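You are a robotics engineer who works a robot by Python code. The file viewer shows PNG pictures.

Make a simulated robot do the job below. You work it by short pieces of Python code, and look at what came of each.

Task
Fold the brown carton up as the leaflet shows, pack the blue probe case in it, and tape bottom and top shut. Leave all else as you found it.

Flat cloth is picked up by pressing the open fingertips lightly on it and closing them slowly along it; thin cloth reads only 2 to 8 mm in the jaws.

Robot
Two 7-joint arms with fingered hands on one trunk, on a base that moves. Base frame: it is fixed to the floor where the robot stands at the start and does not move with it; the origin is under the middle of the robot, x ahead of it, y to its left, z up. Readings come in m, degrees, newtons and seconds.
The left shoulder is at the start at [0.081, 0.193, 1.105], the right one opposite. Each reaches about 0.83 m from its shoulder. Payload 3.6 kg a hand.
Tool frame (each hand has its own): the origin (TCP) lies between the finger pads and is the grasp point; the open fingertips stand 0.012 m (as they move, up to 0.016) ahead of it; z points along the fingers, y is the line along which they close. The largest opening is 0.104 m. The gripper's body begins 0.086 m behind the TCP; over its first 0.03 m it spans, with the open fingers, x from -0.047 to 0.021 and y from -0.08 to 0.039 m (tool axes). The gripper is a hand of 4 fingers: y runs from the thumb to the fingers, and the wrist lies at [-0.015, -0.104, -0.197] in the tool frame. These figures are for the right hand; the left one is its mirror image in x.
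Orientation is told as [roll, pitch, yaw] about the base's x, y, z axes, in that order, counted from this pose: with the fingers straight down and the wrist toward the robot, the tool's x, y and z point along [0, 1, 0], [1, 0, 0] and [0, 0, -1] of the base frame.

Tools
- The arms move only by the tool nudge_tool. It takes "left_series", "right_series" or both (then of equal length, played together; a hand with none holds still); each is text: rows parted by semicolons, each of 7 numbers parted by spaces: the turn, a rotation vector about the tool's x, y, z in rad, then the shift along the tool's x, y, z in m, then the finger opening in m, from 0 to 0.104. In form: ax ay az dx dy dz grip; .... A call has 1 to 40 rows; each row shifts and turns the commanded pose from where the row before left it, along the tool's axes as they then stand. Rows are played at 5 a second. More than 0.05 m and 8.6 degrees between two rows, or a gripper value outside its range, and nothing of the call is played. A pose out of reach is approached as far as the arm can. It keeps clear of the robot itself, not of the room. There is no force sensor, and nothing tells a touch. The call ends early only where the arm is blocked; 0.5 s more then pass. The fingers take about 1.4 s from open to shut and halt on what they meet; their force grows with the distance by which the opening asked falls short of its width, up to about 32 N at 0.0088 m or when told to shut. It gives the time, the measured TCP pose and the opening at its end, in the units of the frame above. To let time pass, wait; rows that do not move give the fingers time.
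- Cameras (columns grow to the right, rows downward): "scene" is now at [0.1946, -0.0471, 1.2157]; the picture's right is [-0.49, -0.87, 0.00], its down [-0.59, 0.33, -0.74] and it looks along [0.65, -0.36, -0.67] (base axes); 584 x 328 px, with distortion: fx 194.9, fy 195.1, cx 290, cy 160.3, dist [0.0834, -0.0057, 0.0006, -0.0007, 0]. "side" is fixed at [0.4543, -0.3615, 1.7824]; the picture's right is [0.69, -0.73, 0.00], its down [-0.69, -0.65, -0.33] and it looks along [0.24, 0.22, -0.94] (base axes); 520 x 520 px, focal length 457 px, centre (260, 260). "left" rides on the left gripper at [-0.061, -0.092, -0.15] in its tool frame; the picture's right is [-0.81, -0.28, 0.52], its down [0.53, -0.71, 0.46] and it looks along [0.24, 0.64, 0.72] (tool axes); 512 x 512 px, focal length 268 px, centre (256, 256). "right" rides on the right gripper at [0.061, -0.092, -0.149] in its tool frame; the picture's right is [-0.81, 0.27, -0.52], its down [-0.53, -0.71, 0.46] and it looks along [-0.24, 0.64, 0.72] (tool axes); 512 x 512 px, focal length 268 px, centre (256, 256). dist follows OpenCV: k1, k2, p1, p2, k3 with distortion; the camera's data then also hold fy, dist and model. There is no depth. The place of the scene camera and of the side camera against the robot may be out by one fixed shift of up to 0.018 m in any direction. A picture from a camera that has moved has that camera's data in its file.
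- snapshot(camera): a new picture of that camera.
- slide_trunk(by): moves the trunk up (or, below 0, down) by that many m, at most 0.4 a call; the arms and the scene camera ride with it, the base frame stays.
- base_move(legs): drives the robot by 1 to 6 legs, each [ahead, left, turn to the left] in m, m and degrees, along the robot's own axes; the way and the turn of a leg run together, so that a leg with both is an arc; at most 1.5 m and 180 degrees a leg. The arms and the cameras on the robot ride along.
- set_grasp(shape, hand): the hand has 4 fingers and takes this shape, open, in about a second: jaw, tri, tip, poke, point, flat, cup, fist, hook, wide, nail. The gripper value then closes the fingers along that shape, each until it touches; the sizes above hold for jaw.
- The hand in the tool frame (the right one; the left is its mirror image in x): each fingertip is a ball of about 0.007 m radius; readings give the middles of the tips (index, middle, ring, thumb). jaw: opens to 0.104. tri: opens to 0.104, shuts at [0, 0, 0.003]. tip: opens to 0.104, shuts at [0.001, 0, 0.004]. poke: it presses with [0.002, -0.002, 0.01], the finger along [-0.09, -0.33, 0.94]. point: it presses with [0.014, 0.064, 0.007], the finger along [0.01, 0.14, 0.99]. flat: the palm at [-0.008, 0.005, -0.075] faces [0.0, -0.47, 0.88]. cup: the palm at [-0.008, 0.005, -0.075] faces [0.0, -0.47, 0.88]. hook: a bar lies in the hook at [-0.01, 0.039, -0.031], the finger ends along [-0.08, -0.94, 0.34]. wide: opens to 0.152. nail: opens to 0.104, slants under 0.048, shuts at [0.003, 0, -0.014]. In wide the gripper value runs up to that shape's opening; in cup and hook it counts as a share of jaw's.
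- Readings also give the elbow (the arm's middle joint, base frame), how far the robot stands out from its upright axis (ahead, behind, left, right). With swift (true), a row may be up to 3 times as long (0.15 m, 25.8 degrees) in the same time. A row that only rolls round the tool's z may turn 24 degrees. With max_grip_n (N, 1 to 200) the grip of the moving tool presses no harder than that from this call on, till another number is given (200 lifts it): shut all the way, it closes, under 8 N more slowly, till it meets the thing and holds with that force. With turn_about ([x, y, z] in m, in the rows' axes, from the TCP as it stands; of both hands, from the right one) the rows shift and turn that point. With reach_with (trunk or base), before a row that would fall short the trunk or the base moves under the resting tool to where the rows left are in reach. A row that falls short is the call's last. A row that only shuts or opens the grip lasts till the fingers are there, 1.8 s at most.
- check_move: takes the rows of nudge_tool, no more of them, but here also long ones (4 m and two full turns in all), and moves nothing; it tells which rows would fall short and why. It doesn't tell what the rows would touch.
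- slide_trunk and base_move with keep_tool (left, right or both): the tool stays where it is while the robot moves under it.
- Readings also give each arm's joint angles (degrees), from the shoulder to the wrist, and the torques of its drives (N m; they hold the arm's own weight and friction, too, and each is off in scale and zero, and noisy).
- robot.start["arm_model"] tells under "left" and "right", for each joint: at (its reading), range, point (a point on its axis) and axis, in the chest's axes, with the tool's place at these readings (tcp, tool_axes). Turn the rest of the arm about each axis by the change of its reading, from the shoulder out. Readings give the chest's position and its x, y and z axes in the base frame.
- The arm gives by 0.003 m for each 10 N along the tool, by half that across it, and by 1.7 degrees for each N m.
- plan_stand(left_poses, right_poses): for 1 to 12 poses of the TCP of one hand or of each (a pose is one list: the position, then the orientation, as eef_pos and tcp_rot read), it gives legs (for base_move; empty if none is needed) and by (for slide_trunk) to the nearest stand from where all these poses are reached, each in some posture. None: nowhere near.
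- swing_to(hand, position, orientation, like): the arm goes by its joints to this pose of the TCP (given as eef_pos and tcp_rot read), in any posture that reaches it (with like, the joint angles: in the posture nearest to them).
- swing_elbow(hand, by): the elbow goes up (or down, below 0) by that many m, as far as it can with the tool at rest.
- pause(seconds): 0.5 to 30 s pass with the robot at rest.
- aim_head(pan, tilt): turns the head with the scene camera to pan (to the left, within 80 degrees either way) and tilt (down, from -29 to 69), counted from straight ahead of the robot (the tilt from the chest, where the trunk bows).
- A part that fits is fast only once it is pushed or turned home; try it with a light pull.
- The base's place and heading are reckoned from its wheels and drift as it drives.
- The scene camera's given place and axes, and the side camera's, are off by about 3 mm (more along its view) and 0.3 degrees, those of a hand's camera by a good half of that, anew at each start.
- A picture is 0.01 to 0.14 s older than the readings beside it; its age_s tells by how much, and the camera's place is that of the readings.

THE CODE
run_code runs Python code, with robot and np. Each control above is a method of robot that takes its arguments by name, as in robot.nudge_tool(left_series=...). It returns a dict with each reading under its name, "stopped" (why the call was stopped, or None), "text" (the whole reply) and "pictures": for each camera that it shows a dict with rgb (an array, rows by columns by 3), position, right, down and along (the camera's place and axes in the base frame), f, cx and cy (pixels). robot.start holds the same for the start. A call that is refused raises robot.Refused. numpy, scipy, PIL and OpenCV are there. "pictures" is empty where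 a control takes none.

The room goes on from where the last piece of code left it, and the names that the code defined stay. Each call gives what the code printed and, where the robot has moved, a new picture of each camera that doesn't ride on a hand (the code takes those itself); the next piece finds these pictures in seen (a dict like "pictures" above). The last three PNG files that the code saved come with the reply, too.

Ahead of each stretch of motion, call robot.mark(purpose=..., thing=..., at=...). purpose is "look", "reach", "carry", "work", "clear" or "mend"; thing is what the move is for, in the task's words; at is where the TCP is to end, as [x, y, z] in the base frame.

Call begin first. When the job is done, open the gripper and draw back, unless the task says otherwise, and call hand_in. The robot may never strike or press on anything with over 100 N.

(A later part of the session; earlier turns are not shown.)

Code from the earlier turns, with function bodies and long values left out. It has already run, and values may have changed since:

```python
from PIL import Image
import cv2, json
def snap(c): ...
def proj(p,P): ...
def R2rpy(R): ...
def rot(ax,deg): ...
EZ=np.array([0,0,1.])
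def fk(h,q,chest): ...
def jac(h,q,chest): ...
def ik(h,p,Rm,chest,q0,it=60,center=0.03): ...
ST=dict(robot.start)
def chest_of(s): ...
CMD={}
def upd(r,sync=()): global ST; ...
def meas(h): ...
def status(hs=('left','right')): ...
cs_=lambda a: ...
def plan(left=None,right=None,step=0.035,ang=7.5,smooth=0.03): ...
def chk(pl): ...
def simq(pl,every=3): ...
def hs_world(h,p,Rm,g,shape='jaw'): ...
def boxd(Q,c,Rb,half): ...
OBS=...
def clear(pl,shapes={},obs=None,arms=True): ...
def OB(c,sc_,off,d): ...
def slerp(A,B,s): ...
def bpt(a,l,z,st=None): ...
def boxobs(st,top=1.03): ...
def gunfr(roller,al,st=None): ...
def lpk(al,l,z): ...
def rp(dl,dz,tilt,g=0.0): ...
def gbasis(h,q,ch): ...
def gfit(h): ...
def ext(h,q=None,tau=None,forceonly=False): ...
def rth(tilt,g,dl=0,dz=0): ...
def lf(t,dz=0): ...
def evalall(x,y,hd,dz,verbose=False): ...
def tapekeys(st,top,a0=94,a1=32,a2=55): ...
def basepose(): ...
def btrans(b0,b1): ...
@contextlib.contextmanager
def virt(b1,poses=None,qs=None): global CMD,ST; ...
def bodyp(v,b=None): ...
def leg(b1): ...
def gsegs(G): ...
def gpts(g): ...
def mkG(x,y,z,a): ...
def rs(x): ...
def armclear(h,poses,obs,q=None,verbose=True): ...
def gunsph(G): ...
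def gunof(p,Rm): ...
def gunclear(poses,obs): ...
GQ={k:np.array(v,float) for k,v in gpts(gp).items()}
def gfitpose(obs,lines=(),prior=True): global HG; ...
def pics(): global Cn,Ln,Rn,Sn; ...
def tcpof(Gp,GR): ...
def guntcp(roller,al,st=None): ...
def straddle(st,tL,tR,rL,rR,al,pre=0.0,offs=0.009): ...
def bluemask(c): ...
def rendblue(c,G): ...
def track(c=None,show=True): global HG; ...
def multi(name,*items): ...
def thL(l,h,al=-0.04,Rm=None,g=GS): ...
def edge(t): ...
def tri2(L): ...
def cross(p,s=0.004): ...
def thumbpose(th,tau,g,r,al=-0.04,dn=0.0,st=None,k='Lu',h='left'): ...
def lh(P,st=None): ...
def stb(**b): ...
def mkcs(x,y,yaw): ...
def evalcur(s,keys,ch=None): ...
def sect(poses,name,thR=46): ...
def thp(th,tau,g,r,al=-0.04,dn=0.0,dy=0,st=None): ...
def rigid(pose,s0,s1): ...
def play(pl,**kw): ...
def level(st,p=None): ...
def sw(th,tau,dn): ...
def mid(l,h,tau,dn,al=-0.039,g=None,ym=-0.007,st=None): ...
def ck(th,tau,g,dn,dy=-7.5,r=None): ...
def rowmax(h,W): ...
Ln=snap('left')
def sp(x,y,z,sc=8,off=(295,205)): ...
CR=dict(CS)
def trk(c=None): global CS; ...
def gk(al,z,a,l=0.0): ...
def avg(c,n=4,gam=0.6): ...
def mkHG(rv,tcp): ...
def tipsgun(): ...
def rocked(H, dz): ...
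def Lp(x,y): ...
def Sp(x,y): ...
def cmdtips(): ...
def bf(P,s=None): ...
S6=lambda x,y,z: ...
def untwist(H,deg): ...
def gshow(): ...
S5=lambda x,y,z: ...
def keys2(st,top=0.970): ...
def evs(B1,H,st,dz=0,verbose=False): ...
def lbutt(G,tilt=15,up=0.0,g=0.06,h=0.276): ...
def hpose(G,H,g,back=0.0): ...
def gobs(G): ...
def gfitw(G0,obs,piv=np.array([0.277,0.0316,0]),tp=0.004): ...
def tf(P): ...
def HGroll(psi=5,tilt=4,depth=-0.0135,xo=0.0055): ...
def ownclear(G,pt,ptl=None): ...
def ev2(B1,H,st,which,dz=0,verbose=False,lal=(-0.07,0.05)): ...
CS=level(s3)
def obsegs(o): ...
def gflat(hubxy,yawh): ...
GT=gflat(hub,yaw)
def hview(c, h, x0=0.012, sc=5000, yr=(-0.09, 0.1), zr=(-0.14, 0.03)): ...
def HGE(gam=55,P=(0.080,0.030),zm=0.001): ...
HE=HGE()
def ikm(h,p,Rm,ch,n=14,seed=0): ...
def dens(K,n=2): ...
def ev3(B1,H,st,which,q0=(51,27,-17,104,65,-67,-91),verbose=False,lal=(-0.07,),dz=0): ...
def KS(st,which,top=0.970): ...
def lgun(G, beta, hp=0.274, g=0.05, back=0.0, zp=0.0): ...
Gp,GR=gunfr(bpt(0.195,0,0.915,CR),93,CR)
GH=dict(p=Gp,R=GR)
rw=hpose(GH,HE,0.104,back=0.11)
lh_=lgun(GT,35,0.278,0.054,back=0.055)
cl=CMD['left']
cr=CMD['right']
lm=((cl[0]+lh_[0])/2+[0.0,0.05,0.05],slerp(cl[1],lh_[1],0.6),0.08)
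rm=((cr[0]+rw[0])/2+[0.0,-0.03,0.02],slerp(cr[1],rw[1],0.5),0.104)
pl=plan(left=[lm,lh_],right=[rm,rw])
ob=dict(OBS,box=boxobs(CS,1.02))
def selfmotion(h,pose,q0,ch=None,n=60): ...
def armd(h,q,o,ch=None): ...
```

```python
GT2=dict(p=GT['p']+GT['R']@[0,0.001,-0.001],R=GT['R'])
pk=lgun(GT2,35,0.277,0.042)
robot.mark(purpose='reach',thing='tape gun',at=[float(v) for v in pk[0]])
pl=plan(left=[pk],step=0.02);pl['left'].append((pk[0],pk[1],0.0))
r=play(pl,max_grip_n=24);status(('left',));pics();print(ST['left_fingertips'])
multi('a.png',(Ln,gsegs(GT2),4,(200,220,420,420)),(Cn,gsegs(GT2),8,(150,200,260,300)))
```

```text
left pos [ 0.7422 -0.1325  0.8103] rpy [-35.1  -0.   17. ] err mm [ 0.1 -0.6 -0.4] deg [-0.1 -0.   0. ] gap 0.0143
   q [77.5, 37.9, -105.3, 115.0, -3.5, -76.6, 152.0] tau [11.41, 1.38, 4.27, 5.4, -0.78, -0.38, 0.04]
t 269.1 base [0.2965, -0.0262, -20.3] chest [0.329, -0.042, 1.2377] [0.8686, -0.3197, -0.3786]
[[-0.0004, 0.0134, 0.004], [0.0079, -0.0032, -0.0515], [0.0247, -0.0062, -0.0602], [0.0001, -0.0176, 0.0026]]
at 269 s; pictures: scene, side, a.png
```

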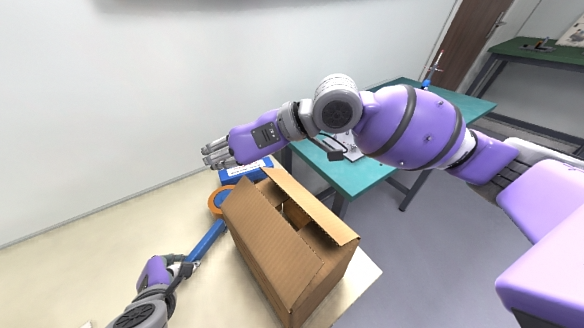

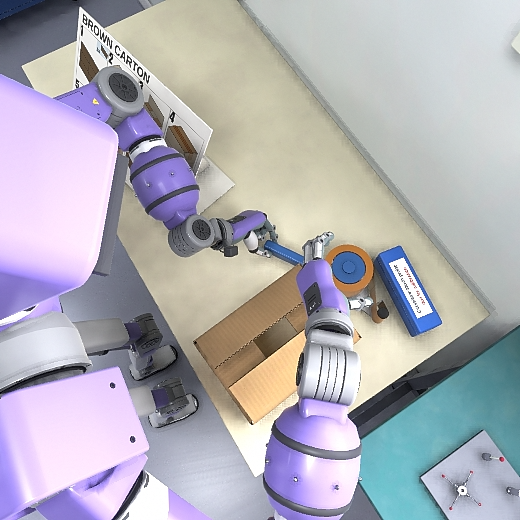

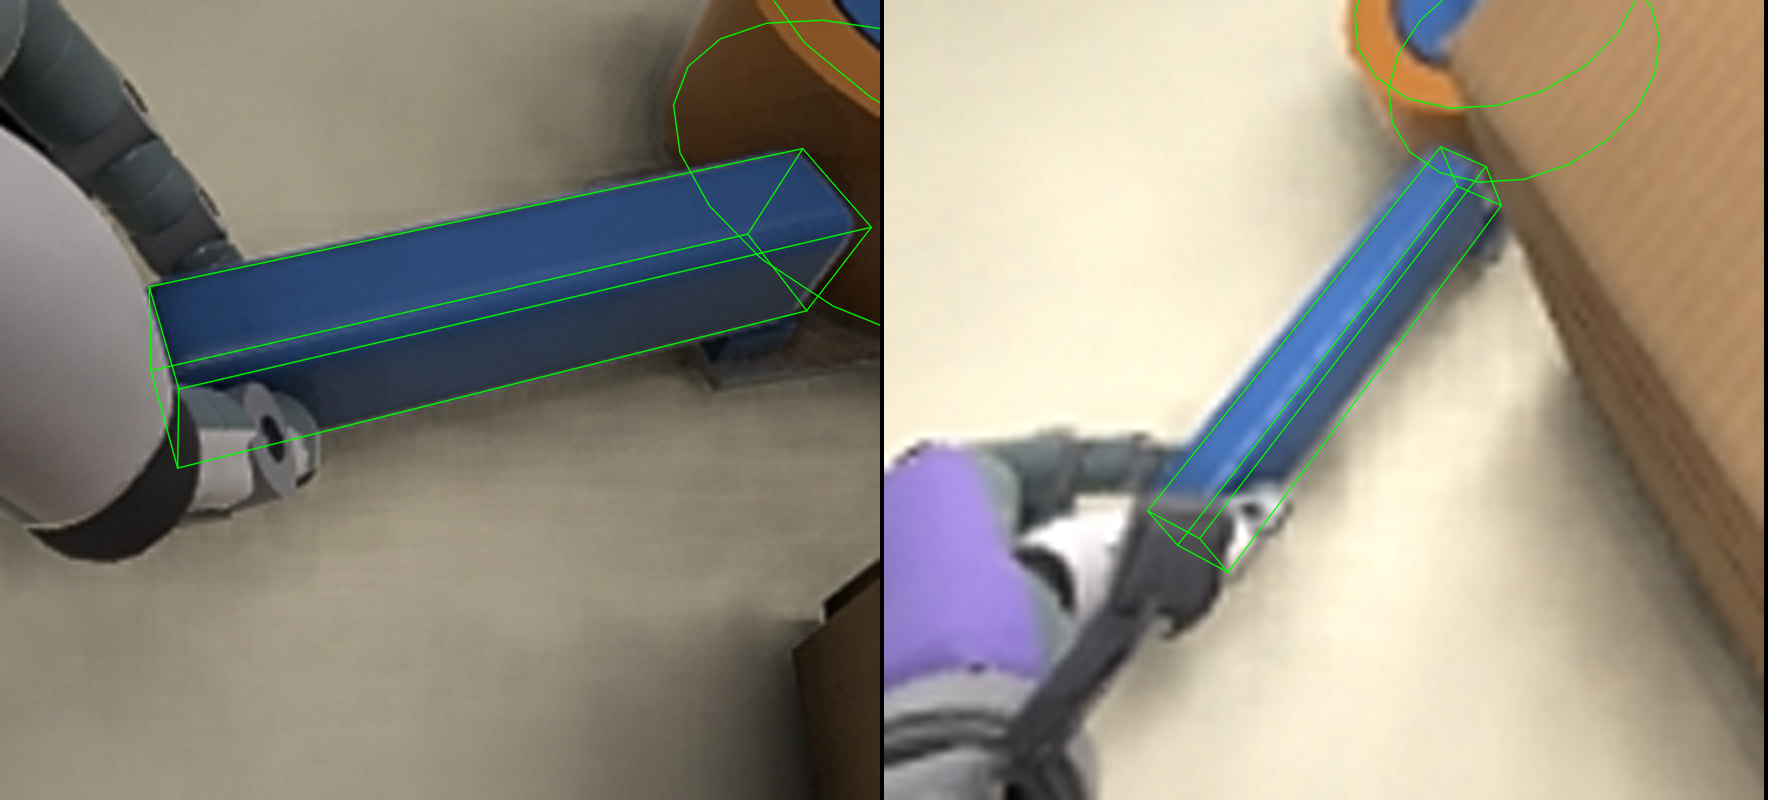

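```python
def gtilt(th,yaw,Fxy,lift=0.0):
    d=rot(EZ,yaw)@[1,0,0];c,s=cs_(th);h=c*d+s*EZ;b=np.cross(-EZ,d);Rm=np.stack([h,b,np.cross(h,b)],1)
    pts=np.array([[-0.0122,0,0.025],[-0.005,0,0.027],[0.17,0.03,0.027]]);low=(pts@Rm.T)[:,2].min()
    return dict(p=np.r_[Fxy,0.780-low+lift],R=Rm)
F0=GT2['p'][:2];F1=np.array([0.785,-0.235])
def su(th):
    k=th/88;yaw=107-(107-84)*np.clip((th-45)/43,0,1)**1.5
    # nose slides along the handle's direction, then the whole gun drifts outward
    d=(rot(EZ,107)@[1,0,0])[:2];Fm=F0+d*0.18*(1-np.cos(np.radians(th)))/(1-np.cos(np.radians(88)))
    Fx=Fm+(F1-(F0+d*0.18))*np.clip((th-35)/53,0,1)**1.3
    G=gtilt(th,yaw,Fx,0.001);tilt=35*(1-k)
    return G,lgun(G,th+tilt,0.277,0.0)
path=[su(t) for t in np.linspace(0,88,23)[1:]]
for (G,P),t in list(zip(path,np.linspace(0,88,23)[1:]))[::3]:
    c,r=gunsph(G);cr_,rr_=hs_world('right',*CMD['right'])
    print(t,P[0].round(3),R2rpy(P[1]).round(),G['p'].round(3),{k:round(float((boxd(c,*o)-r).min()),3) for k,o in ob.items() if k in('case','box')},'rh %.3f'%(np.linalg.norm(c[:,None]-cr_[None],axis=2)-r[:,None]-rr_[None]).min())
pl={'left':[P for G,P in path]}
clear(pl,shapes={'left':'jaw'},obs=ob);print(rowmax(pl) if True else '');chk(pl)
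```

```text
4.0 [ 0.742 -0.132  0.83 ] [-33.   0.  17.] [ 0.794 -0.409  0.808] {'case': 0.013, 'box': 0.043} rh 0.211
16.0 [ 0.743 -0.136  0.888] [-29.   0.  17.] [ 0.792 -0.402  0.808] {'case': 0.015, 'box': 0.043} rh 0.177
28.0 [ 0.745 -0.143  0.942] [-24.   0.  17.] [ 0.787 -0.388  0.809] {'case': 0.023, 'box': 0.043} rh 0.135
40.0 [ 0.751 -0.153  0.989] [-19.   0.  17.] [ 0.783 -0.367  0.808] {'case': 0.035, 'box': 0.045} rh 0.099
52.0 [ 0.767 -0.165  1.028] [-14.   0.  15.] [ 0.783 -0.34   0.806] {'case': 0.045, 'box': 0.055} rh 0.077
64.0 [ 0.792 -0.181  1.056] [-10.   0.  10.] [ 0.783 -0.308  0.803] {'case': 0.051, 'box': 0.063} rh 0.072
76.0 [ 0.812 -0.203  1.072] [-5.  0.  3.] [ 0.784 -0.272  0.799] {'case': 0.058, 'box': 0.062} rh 0.066
88.0 [ 0.818 -0.228  1.075] [ 0.  0. -6.] [ 0.785 -0.235  0.794] {'case': 0.063, 'box': 0.06} rh 0.058
  clear ('left', 'table') 0.029 row 0 sphere 10
  clear ('left', 'leaflet') 0.054 row 5 sphere 32
  clear ('l', 'r') 0.041 row 21 sphere (17, 10)
Traceback (most recent call last):
  File "code241", line 19, in <module>
    clear(pl,shapes={'left':'jaw'},obs=ob);print(rowmax(pl) if True else '');chk(pl)
                                                 ~~~~~~^^^^
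TypeError: rowmax() missing 1 required positional argument: 'W'
at 269 s; pictures: none, as the robot has not moved
```

```python
ok=chk(pl)
if ok:
    robot.mark(purpose='mend',thing='tape gun',at=[float(v) for v in path[-1][1][0]])
    r=play({'left':pl['left'][:9]});status(('left',));pics();print(ST['left_fingertips'])
    G=path[8][0]
    multi('a.png',(Ln,gsegs(G),3,(200,200,512,460)),(Cn,gsegs(G),6,(130,130,280,260)))
    multi('b.png',(Rn,gsegs(G),2,(0,200,512,512)))
```

```text
check 22 rows: every row is in reach
left fingertips at the last pose, as now bent (base frame): [[0.831, -0.231, 1.071], [0.817, -0.221, 1.134], [0.816, -0.203, 1.14], [0.802, -0.227, 1.072]]
left pos [ 0.7502 -0.1491  0.9761] rpy [-20.8  -0.1  17.2] err mm [2.6 0.1 1.5] deg [-0.1 -0.1  0.2] gap 0.013
   q [98.1, 32.8, -91.0, 126.5, 34.6, -100.6, 134.3] tau [14.56, -0.19, 6.19, 3.02, -0.9, -0.34, 0.06]
t 273.4 base [0.2965, -0.0262, -20.3] chest [0.3291, -0.042, 1.2381] [0.8689, -0.3198, -0.3778]
[[-0.0007, 0.0135, 0.0039], [0.0084, -0.0019, -0.0591], [0.0248, -0.0046, -0.0665], [-0.0019, -0.0161, 0.0025]]
at 273 s; pictures: scene, side, a.png, b.png
```

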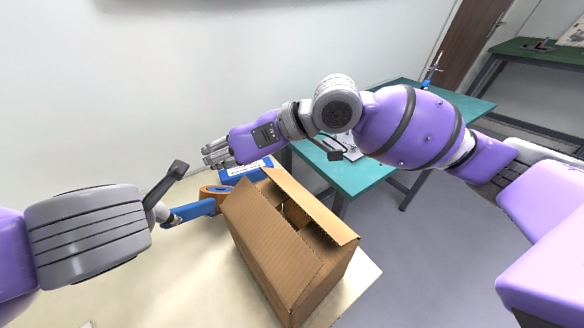

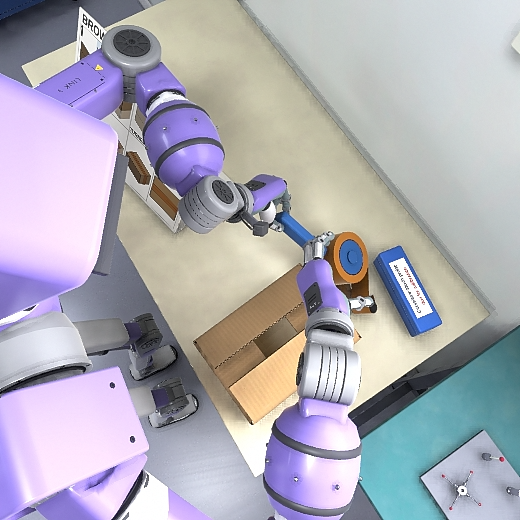

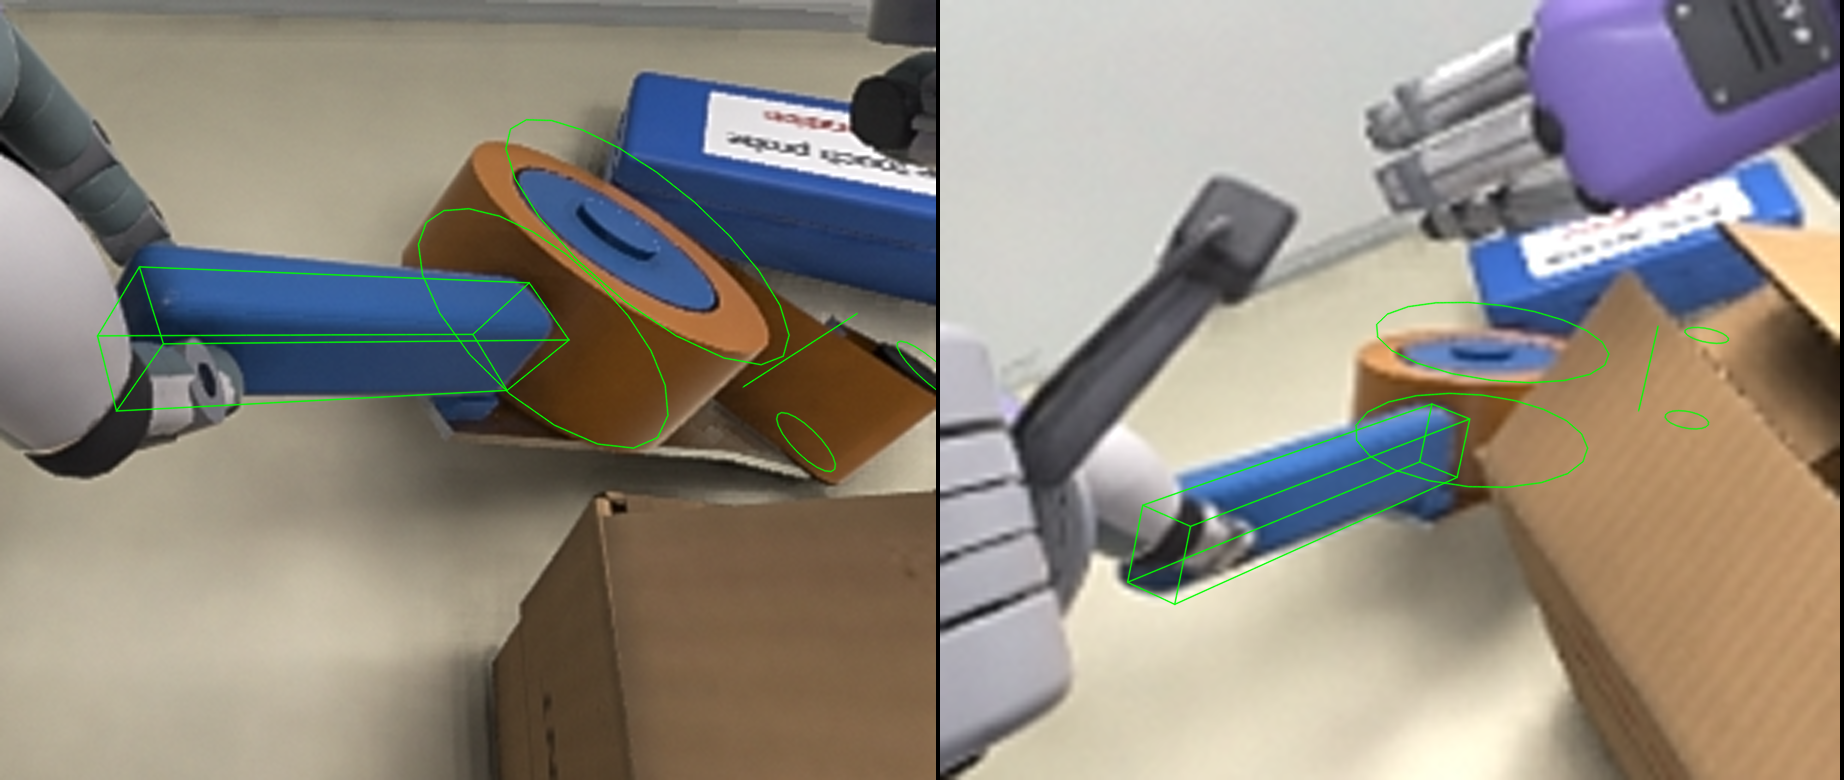

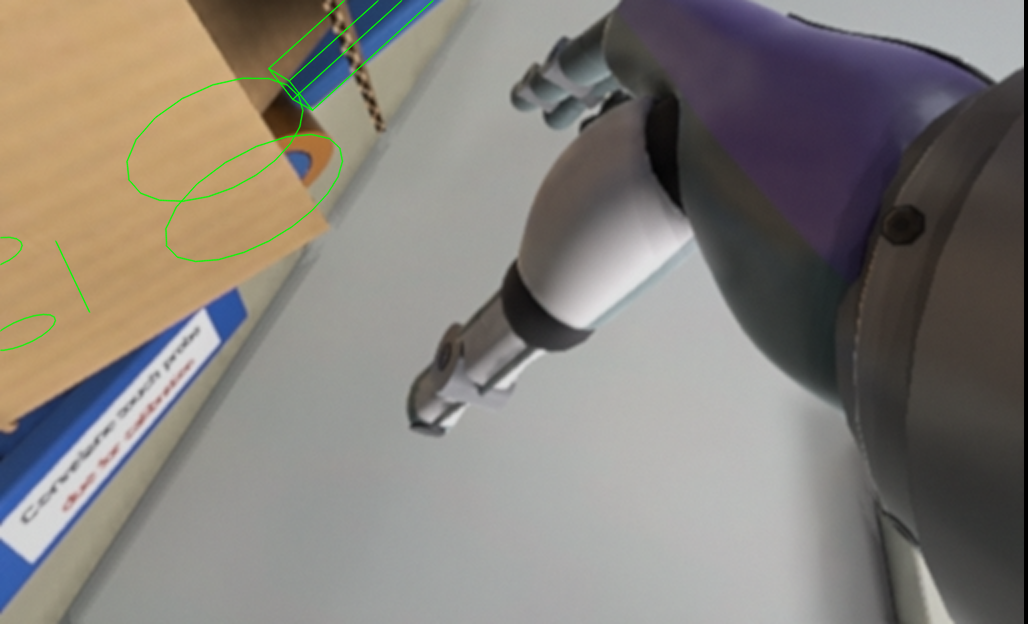

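```python
r=play({'left':pl['left'][9:]});status(('left',));pics();print(ST['left_fingertips'],ext('left',forceonly=True))
G=path[-1][0]
multi('a.png',(Ln,gsegs(G),4,(190,250,400,470)),(Cn,gsegs(G),6,(140,90,280,240)))
multi('b.png',(Rn,gsegs(G),2,(0,100,400,450)),(Sn,gsegs(G),5,(290,150,430,290)))
```

```text
left pos [ 0.8187 -0.2289  1.0746] rpy [ 0.1 -0.2 -5.7] err mm [ 1.2 -1.2 -0.3] deg [ 0.1 -0.2  0.3] gap 0.0129
   q [114.6, 16.9, -85.6, 93.6, 55.2, -94.8, 88.0] tau [18.22, 0.01, 7.97, 0.94, -0.9, 0.1, 0.12]
t 278.5 base [0.2965, -0.0262, -20.3] chest [0.329, -0.0429, 1.2371] [0.869, -0.3199, -0.3774]
[[-0.0002, 0.0133, 0.0044], [0.0084, -0.0019, -0.0591], [0.0248, -0.0046, -0.0665], [-0.0051, -0.0169, 0.0032]] [-0.05 -0.02 -4.63]
at 279 s; pictures: scene, side, a.png, b.png
```

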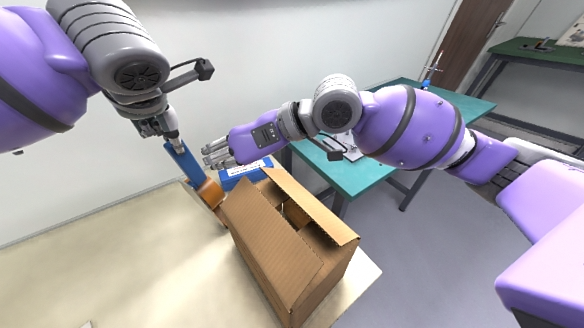

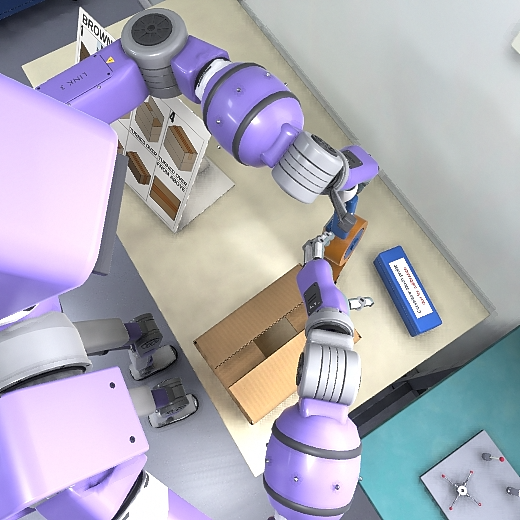

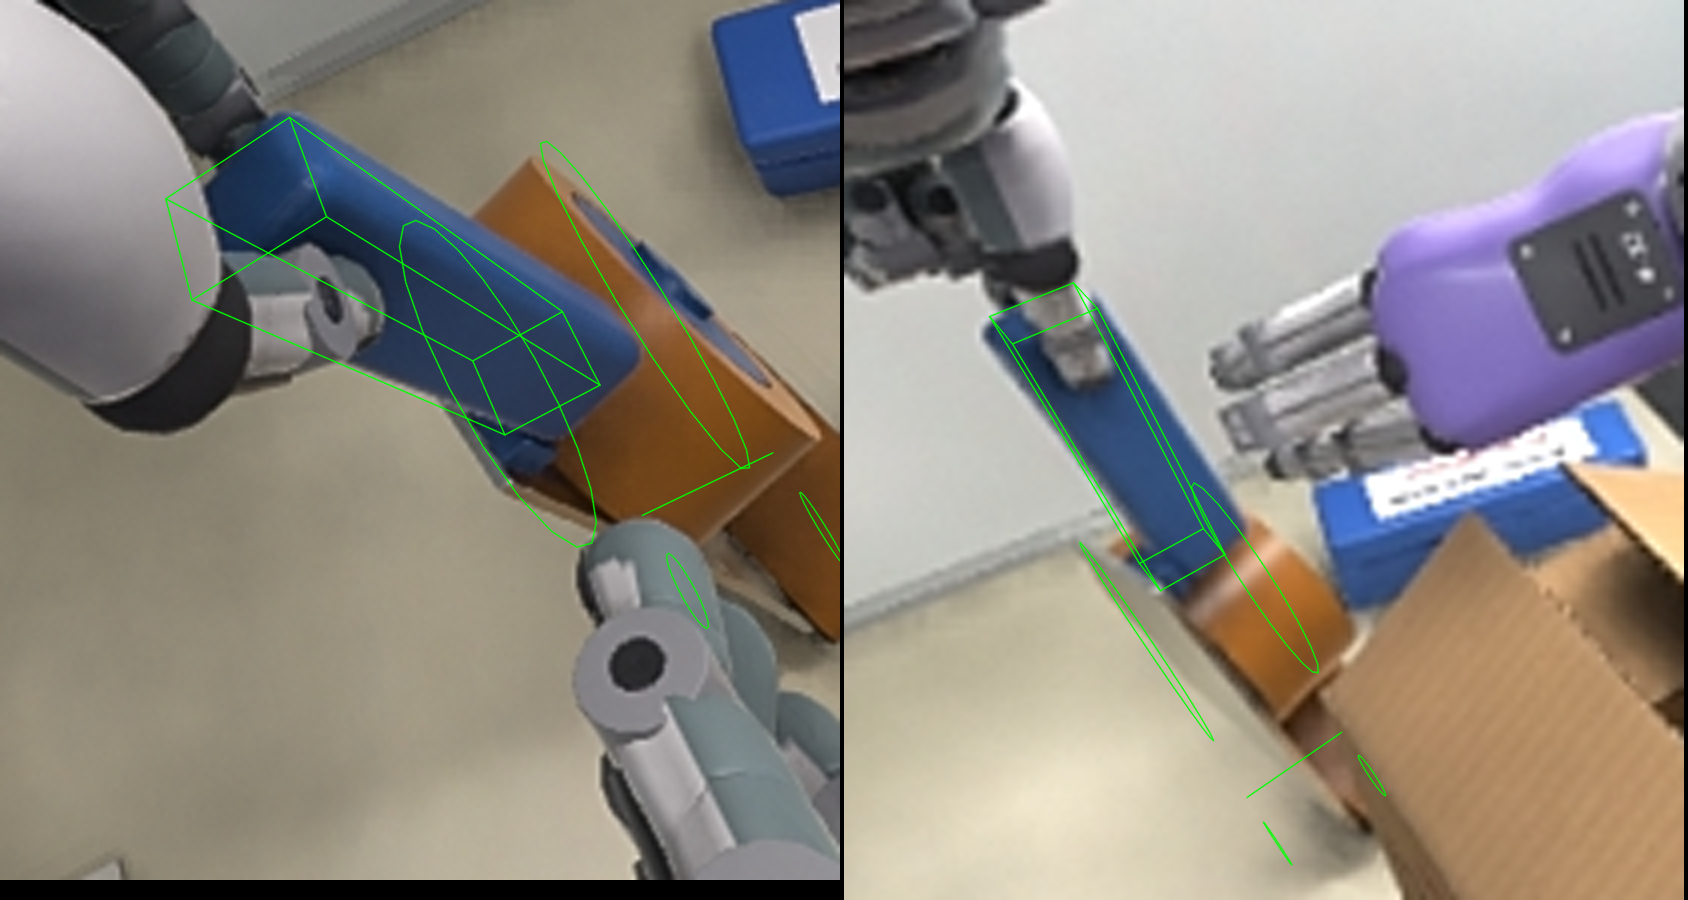

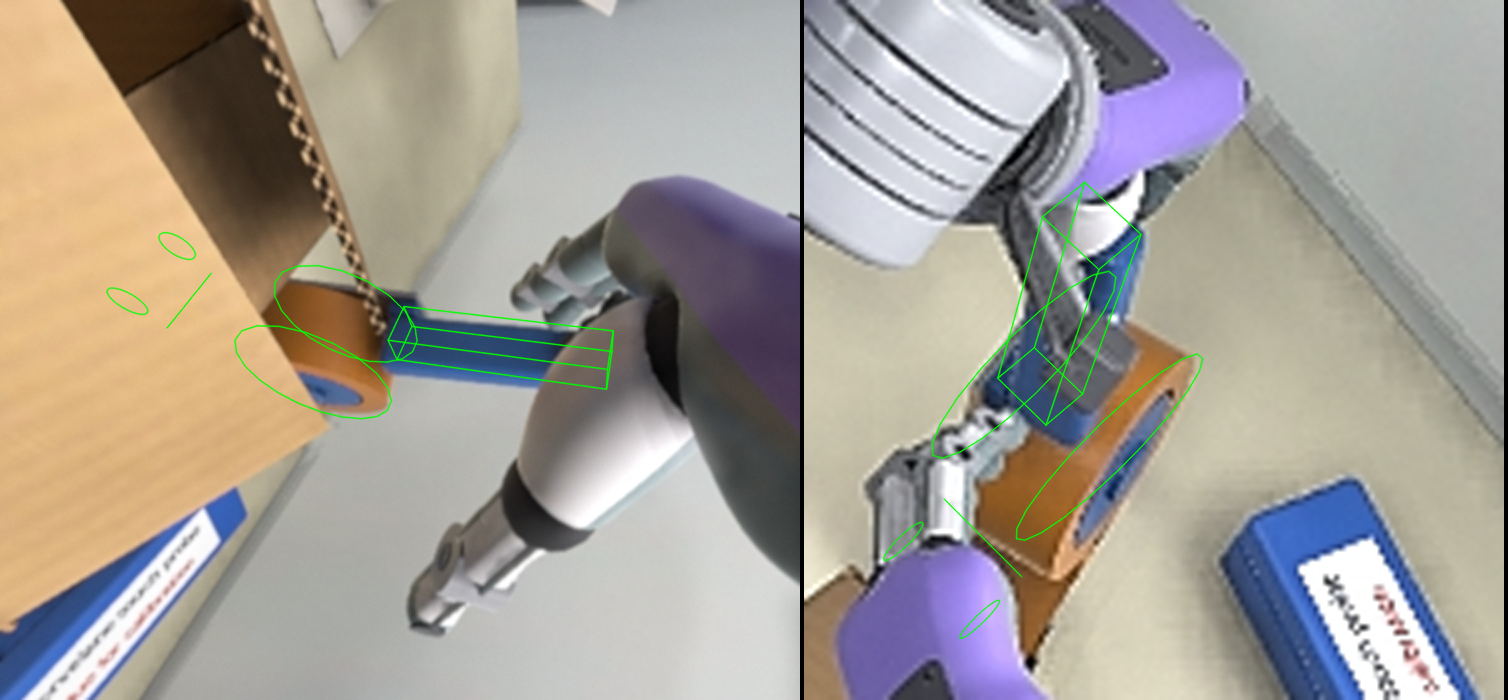

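```python
ims=[]
for i in range(3):
    r=upd(robot.pause(seconds=0.5));c=snap('left');print(ST['t'],ST['left_finger_gap'],ST['left_fingertips'][0],ST['left_fingertips'][3])
    ims.append(cv2.resize(np.asarray(c['rgb'])[260:440,220:420].astype(np.uint8),None,fx=3,fy=3,interpolation=cv2.INTER_CUBIC))
Image.fromarray(np.hstack(ims)).save('a.png');pics()
```

```text
281.1 0.0125 [-0.0003, 0.0125, 0.0045] [0.0032, -0.0171, 0.0021]
281.6 0.0125 [-0.0003, 0.0125, 0.0045] [0.0032, -0.0171, 0.0021]
282.1 0.0126 [-0.0003, 0.0125, 0.0045] [0.0024, -0.0174, 0.0027]
at 283 s; pictures: scene, side, a.png
```

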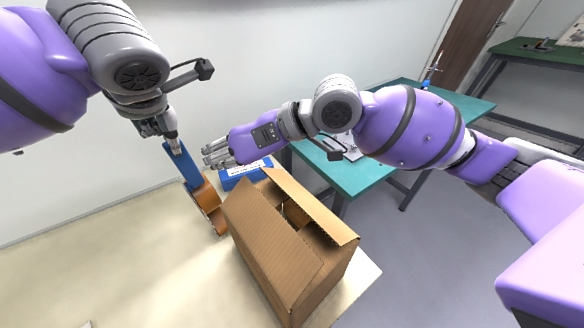

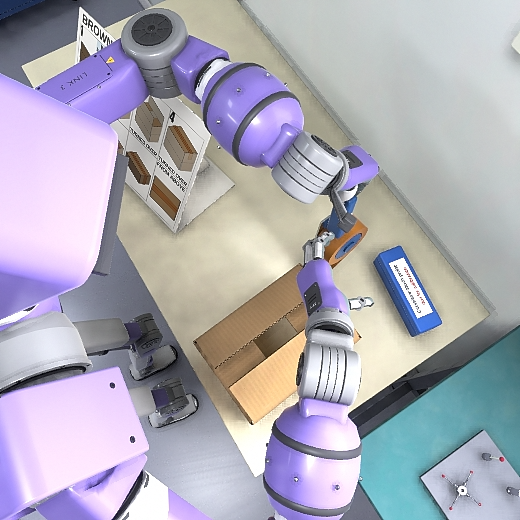

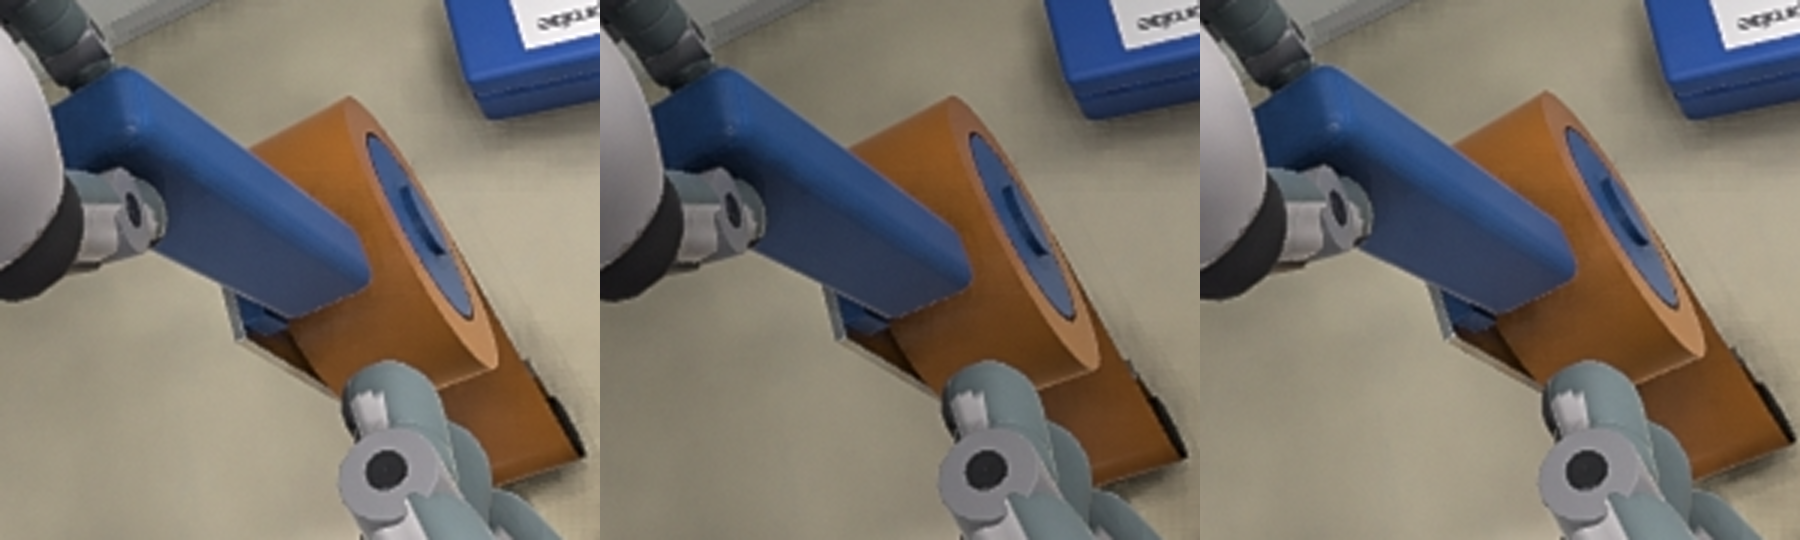

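```python
G=path[-1][0]
multi('a.png',(Ln,gsegs(G),4,(200,250,430,470)),(Cn,gsegs(G),6,(140,110,280,256)))
for k in ('rf_b','rf_t','hub','hs_tn','hs_bn','he_tf'): print(k,((proj(Ln,G['p']+G['R']@GQ[k])[0]-[200,250])*4).round(),((proj(Cn,G['p']+G['R']@GQ[k])[0]-[140,110])*6+[924,0]).round())
```

```text
rf_b [664. 629.] [1370.  744.]
rf_t [805. 568.] [1466.  673.]
hub [611. 290.] [1342.  455.]
hs_tn [558. 387.] [1304.  434.]
hs_bn [463. 436.] [1240.  470.]
he_tf [249. 119.] [1153.  162.]
at 283 s; pictures: a.png
```

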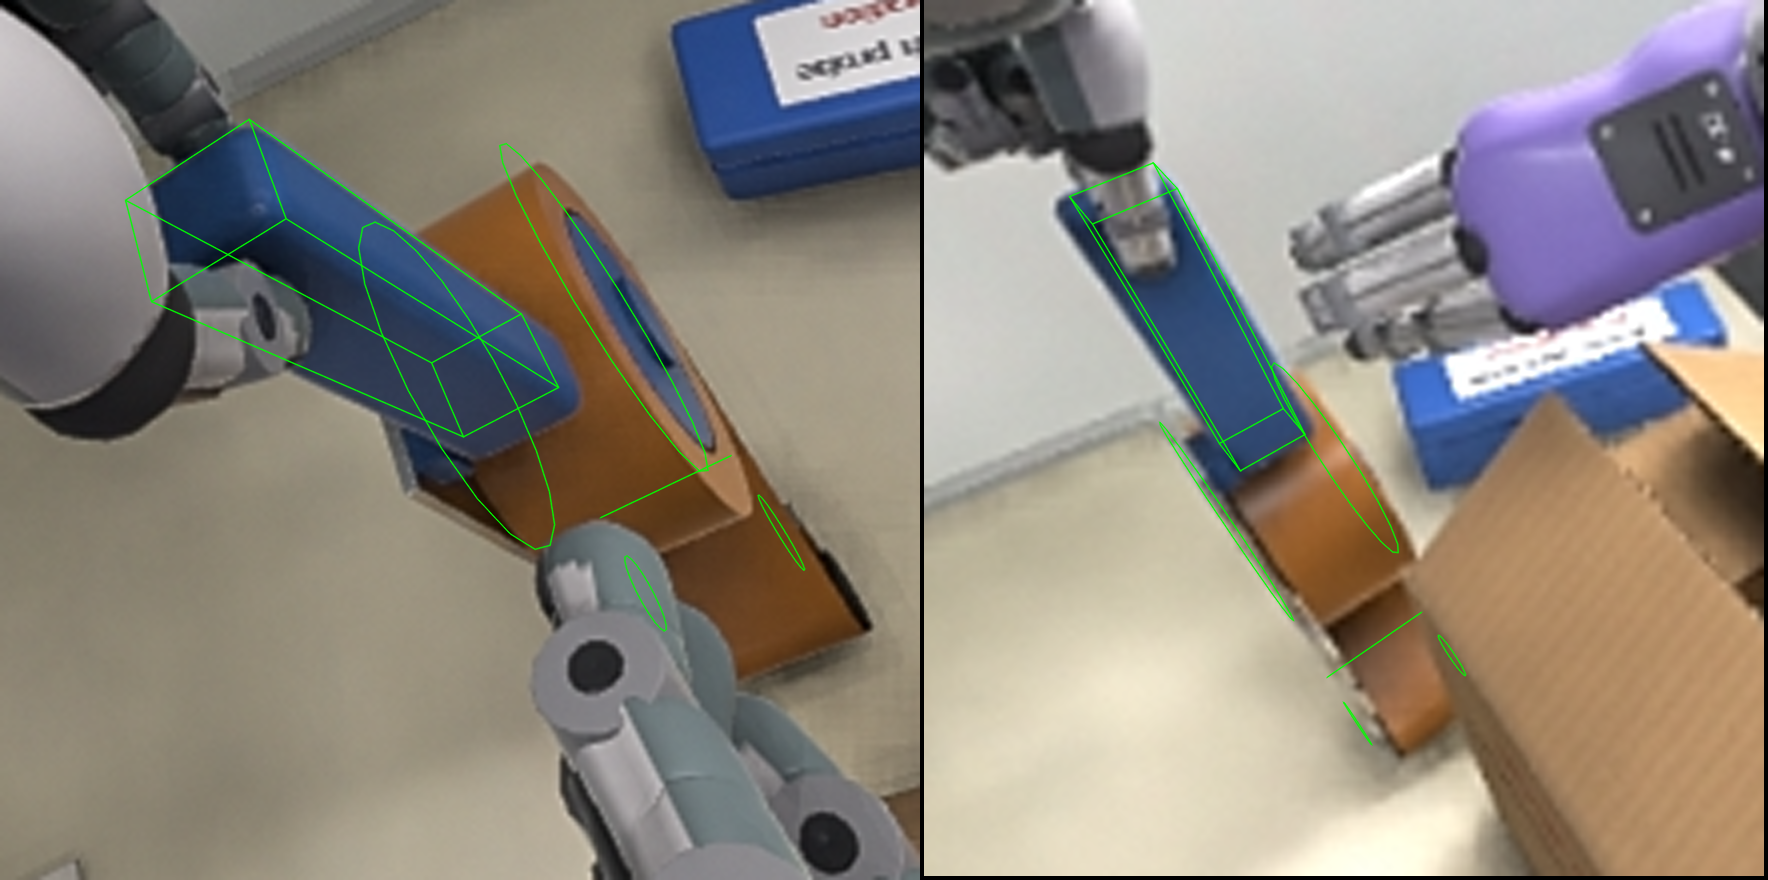

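```python
obs=OB(Ln,4,(200,250),dict(rf_t=(866,630),hub=(645,322),hs_tn=(582,412),hs_bn=(478,462),he_tf=(246,120)))+OB(Cn,6,(140-924/6,110),dict(rf_b=(1402,755),hs_tn=(1318,445),hs_bn=(1240,490)))
Gh=gfitw(G,obs)
pL,RL=meas('left');print('pinch in gun',Gh['R'].T@(pL+RL@[0,-0.002,0.0035]-Gh['p']))
```

```text
shift [ 0.0012  0.0012 -0.0011] roller [0.176  0.0812 0.7966] roll [0.2415 0.0909 0.8967] alpha 94.2 yaw 2.8 roll -3.7 rms 0.51
pinch in gun [ 0.2783  0.0299 -0.0017]
at 283 s; pictures: none, as the robot has not moved
```

```python
cl=CMD['left']
Rl=rot(CR['R'][:,0],3.0)@rot(EZ,-9.0)@cl[1]
if (rot(CR['R'][:,0],3.0)@Gh['R'])[2,2]<Gh['R'][2,2]: Rl=rot(CR['R'][:,0],-3.0)@rot(EZ,-9.0)@cl[1]
tgt=bpt(0.243,0.002,1.192,CR)
pl=plan(left=[(cl[0]+[0.003,-0.015,0.07],slerp(cl[1],Rl,0.4),0.0),(tgt,Rl,0.0)],step=0.018)
print(R2rpy(Rl),tgt);clear(pl,shapes={'left':'jaw'},obs=ob)
if chk(pl):
    robot.mark(purpose='mend',thing='tape gun',at=[float(v) for v in tgt])
    r=play(pl);status(('left',));pics();print(ST['left_fingertips'])
    p1,R1=meas('left');Q=R1@RL.T;G=dict(p=p1+Q@(Gh['p']-pL),R=Q@Gh['R'])
    multi('a.png',(Ln,gsegs(G),4,(200,250,430,490)),(Cn,gsegs(G),6,(150,50,300,210)))
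    multi('b.png',(Rn,gsegs(G),3,(60,130,400,450)))
```

```text
[  2.9862   0.2874 -14.9925] [ 0.8172 -0.3283  1.192 ]
  clear ('l', 'r') 0.049 row 0 sphere (17, 10)
check 10 rows: every row is in reach
left fingertips at the last pose, as now bent (base frame): [[0.83, -0.334, 1.188], [0.817, -0.324, 1.252], [0.82, -0.307, 1.26], [0.8, -0.326, 1.189]]
left pos [ 0.8189 -0.3282  1.1924] rpy [  2.7   0.4 -14.6] err mm [1.7 0.1 0.4] deg [-0.2  0.2  0.4] gap 0.0132
   q [128.7, -4.3, -83.4, 59.3, 66.3, -91.5, 65.8] tau [19.22, 2.26, 5.23, 0.89, -0.86, 0.39, 0.17]
t 287.5 base [0.2965, -0.0262, -20.3] chest [0.3293, -0.0427, 1.2371] [0.869, -0.3199, -0.3776]
[[-0.0017, 0.0126, 0.0044], [0.0084, -0.0019, -0.0591], [0.0248, -0.0046, -0.0665], [-0.0007, -0.0184, 0.0033]]
at 288 s; pictures: scene, side, a.png, b.png
```

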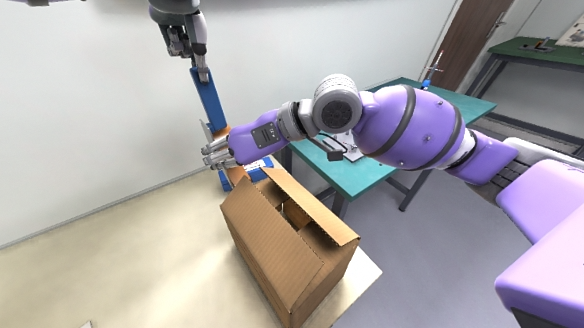

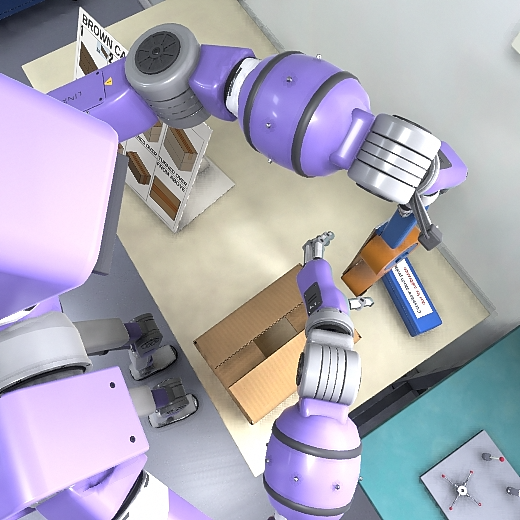

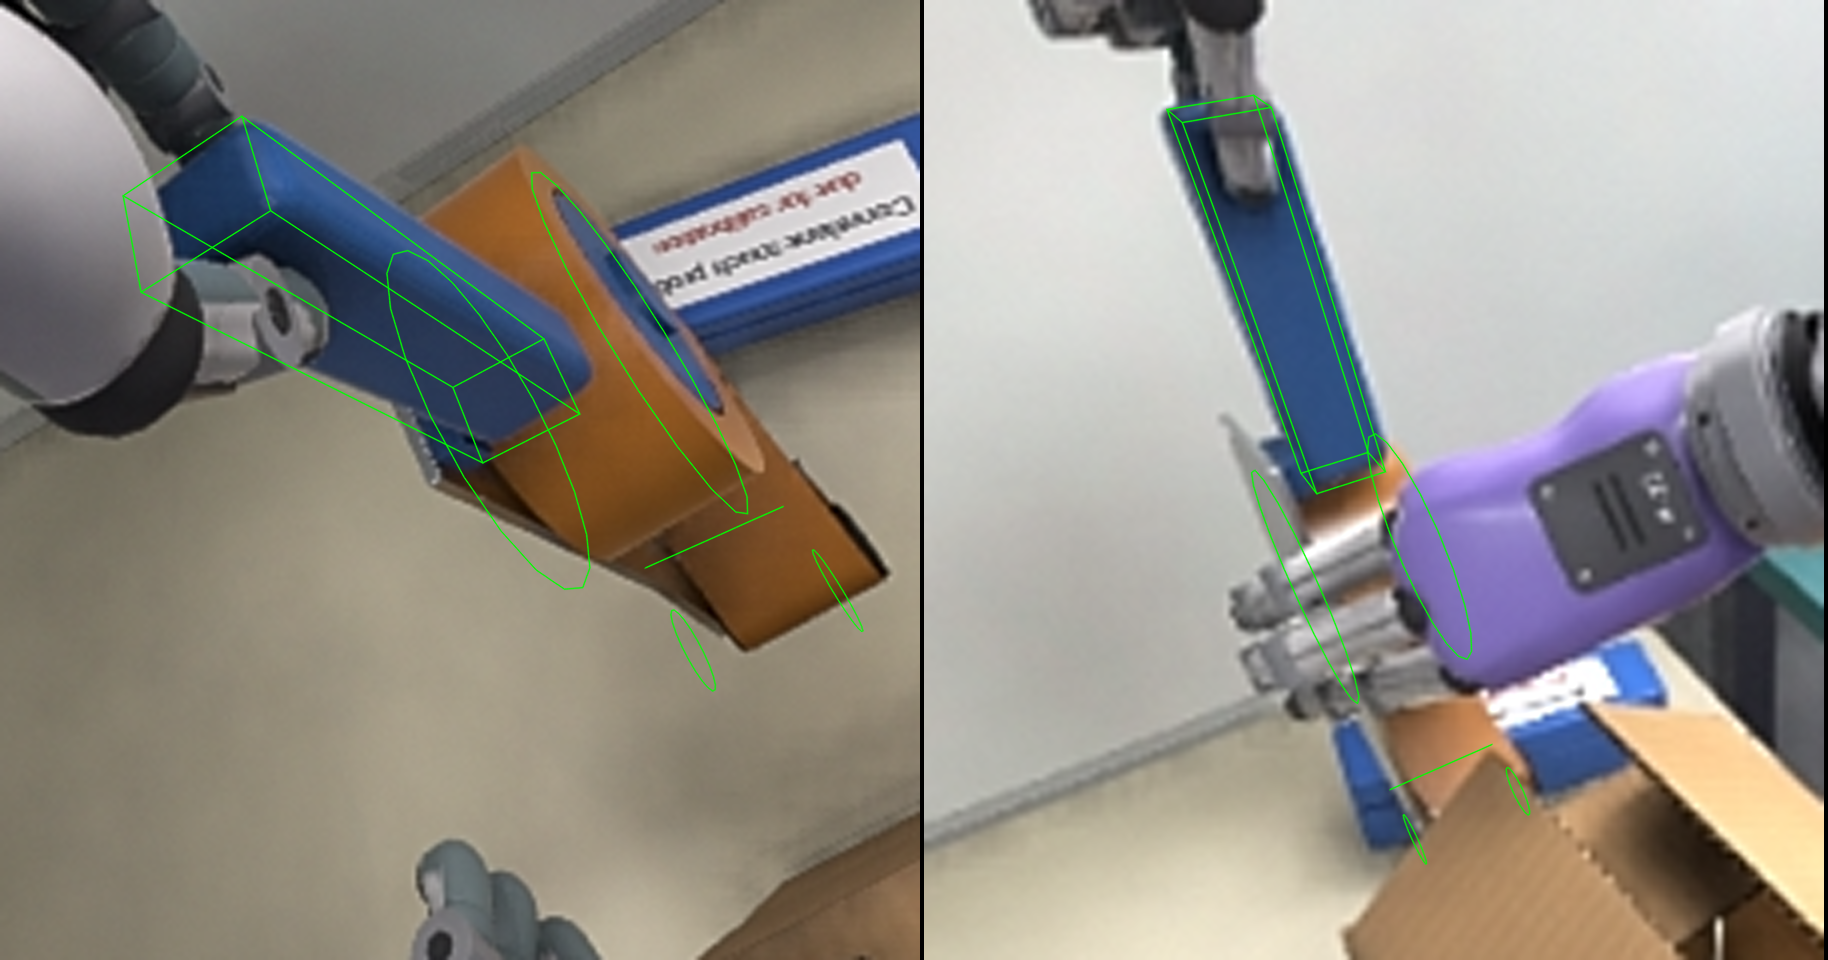

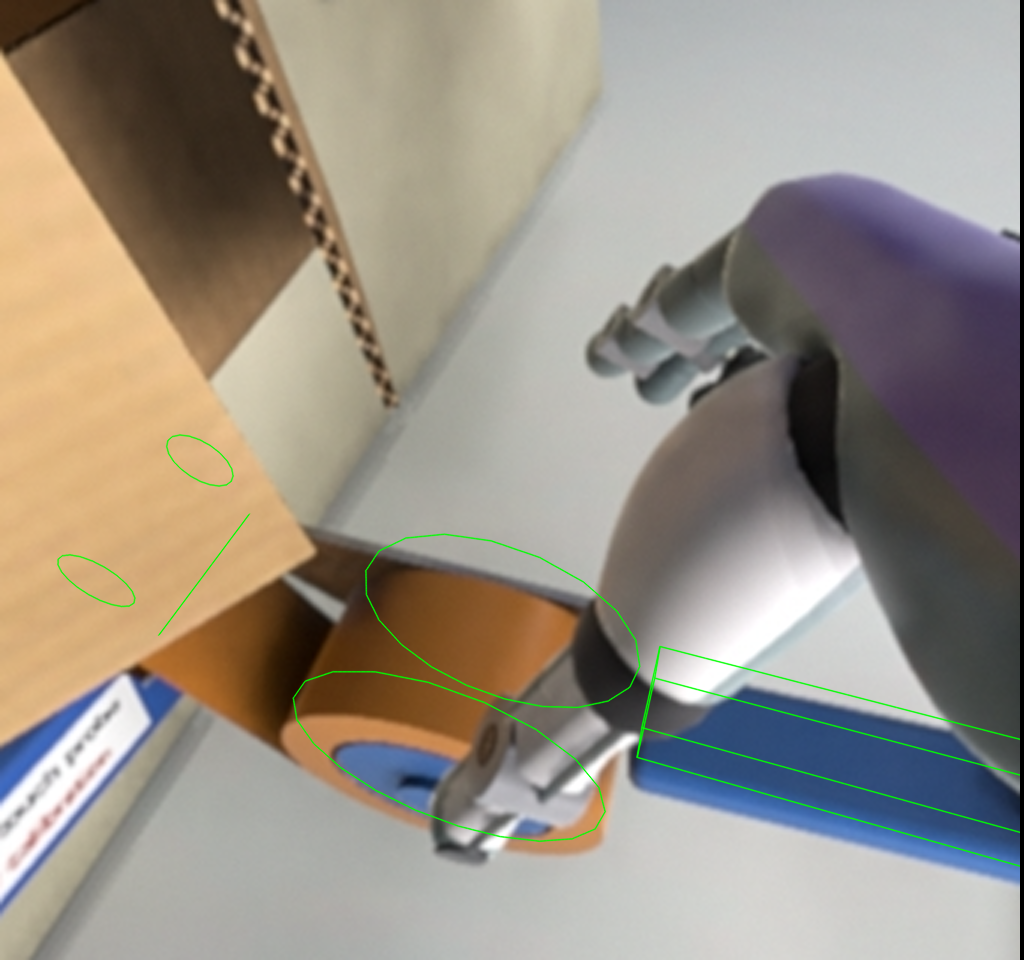

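```python
obs=OB(Ln,4,(200,250),dict(rf_t=(888,574),rf_b=(745,650),hub=(650,300),hs_tn=(594,388),hs_bn=(497,448),he_tf=(243,116)))+OB(Cn,6,(150-924/6,50),dict(hs_tn=(1388,455),hs_bn=(1318,482)))+OB(Rn,3,(60,130),dict(hs_tn=(632,787),hub=(428,795)))
Gh=gfitw(G,obs)
pL,RL=meas('left');print('pinch in gun',Gh['R'].T@(pL+RL@[0,-0.002,0.0035]-Gh['p']))
multi('a.png',(Ln,gsegs(Gh),4,(200,250,430,490)),(Rn,gsegs(Gh),3,(60,130,400,450)))
```

```text
shift [-0.0002 -0.0008 -0.0019] roller [ 0.1943 -0.0083  0.9115] roll [ 0.2591 -0.0052  1.0123] alpha 93.8 yaw -1.5 roll -2.7 rms 1.70
pinch in gun [ 0.2803  0.0298 -0.0008]
at 288 s; pictures: a.png
```

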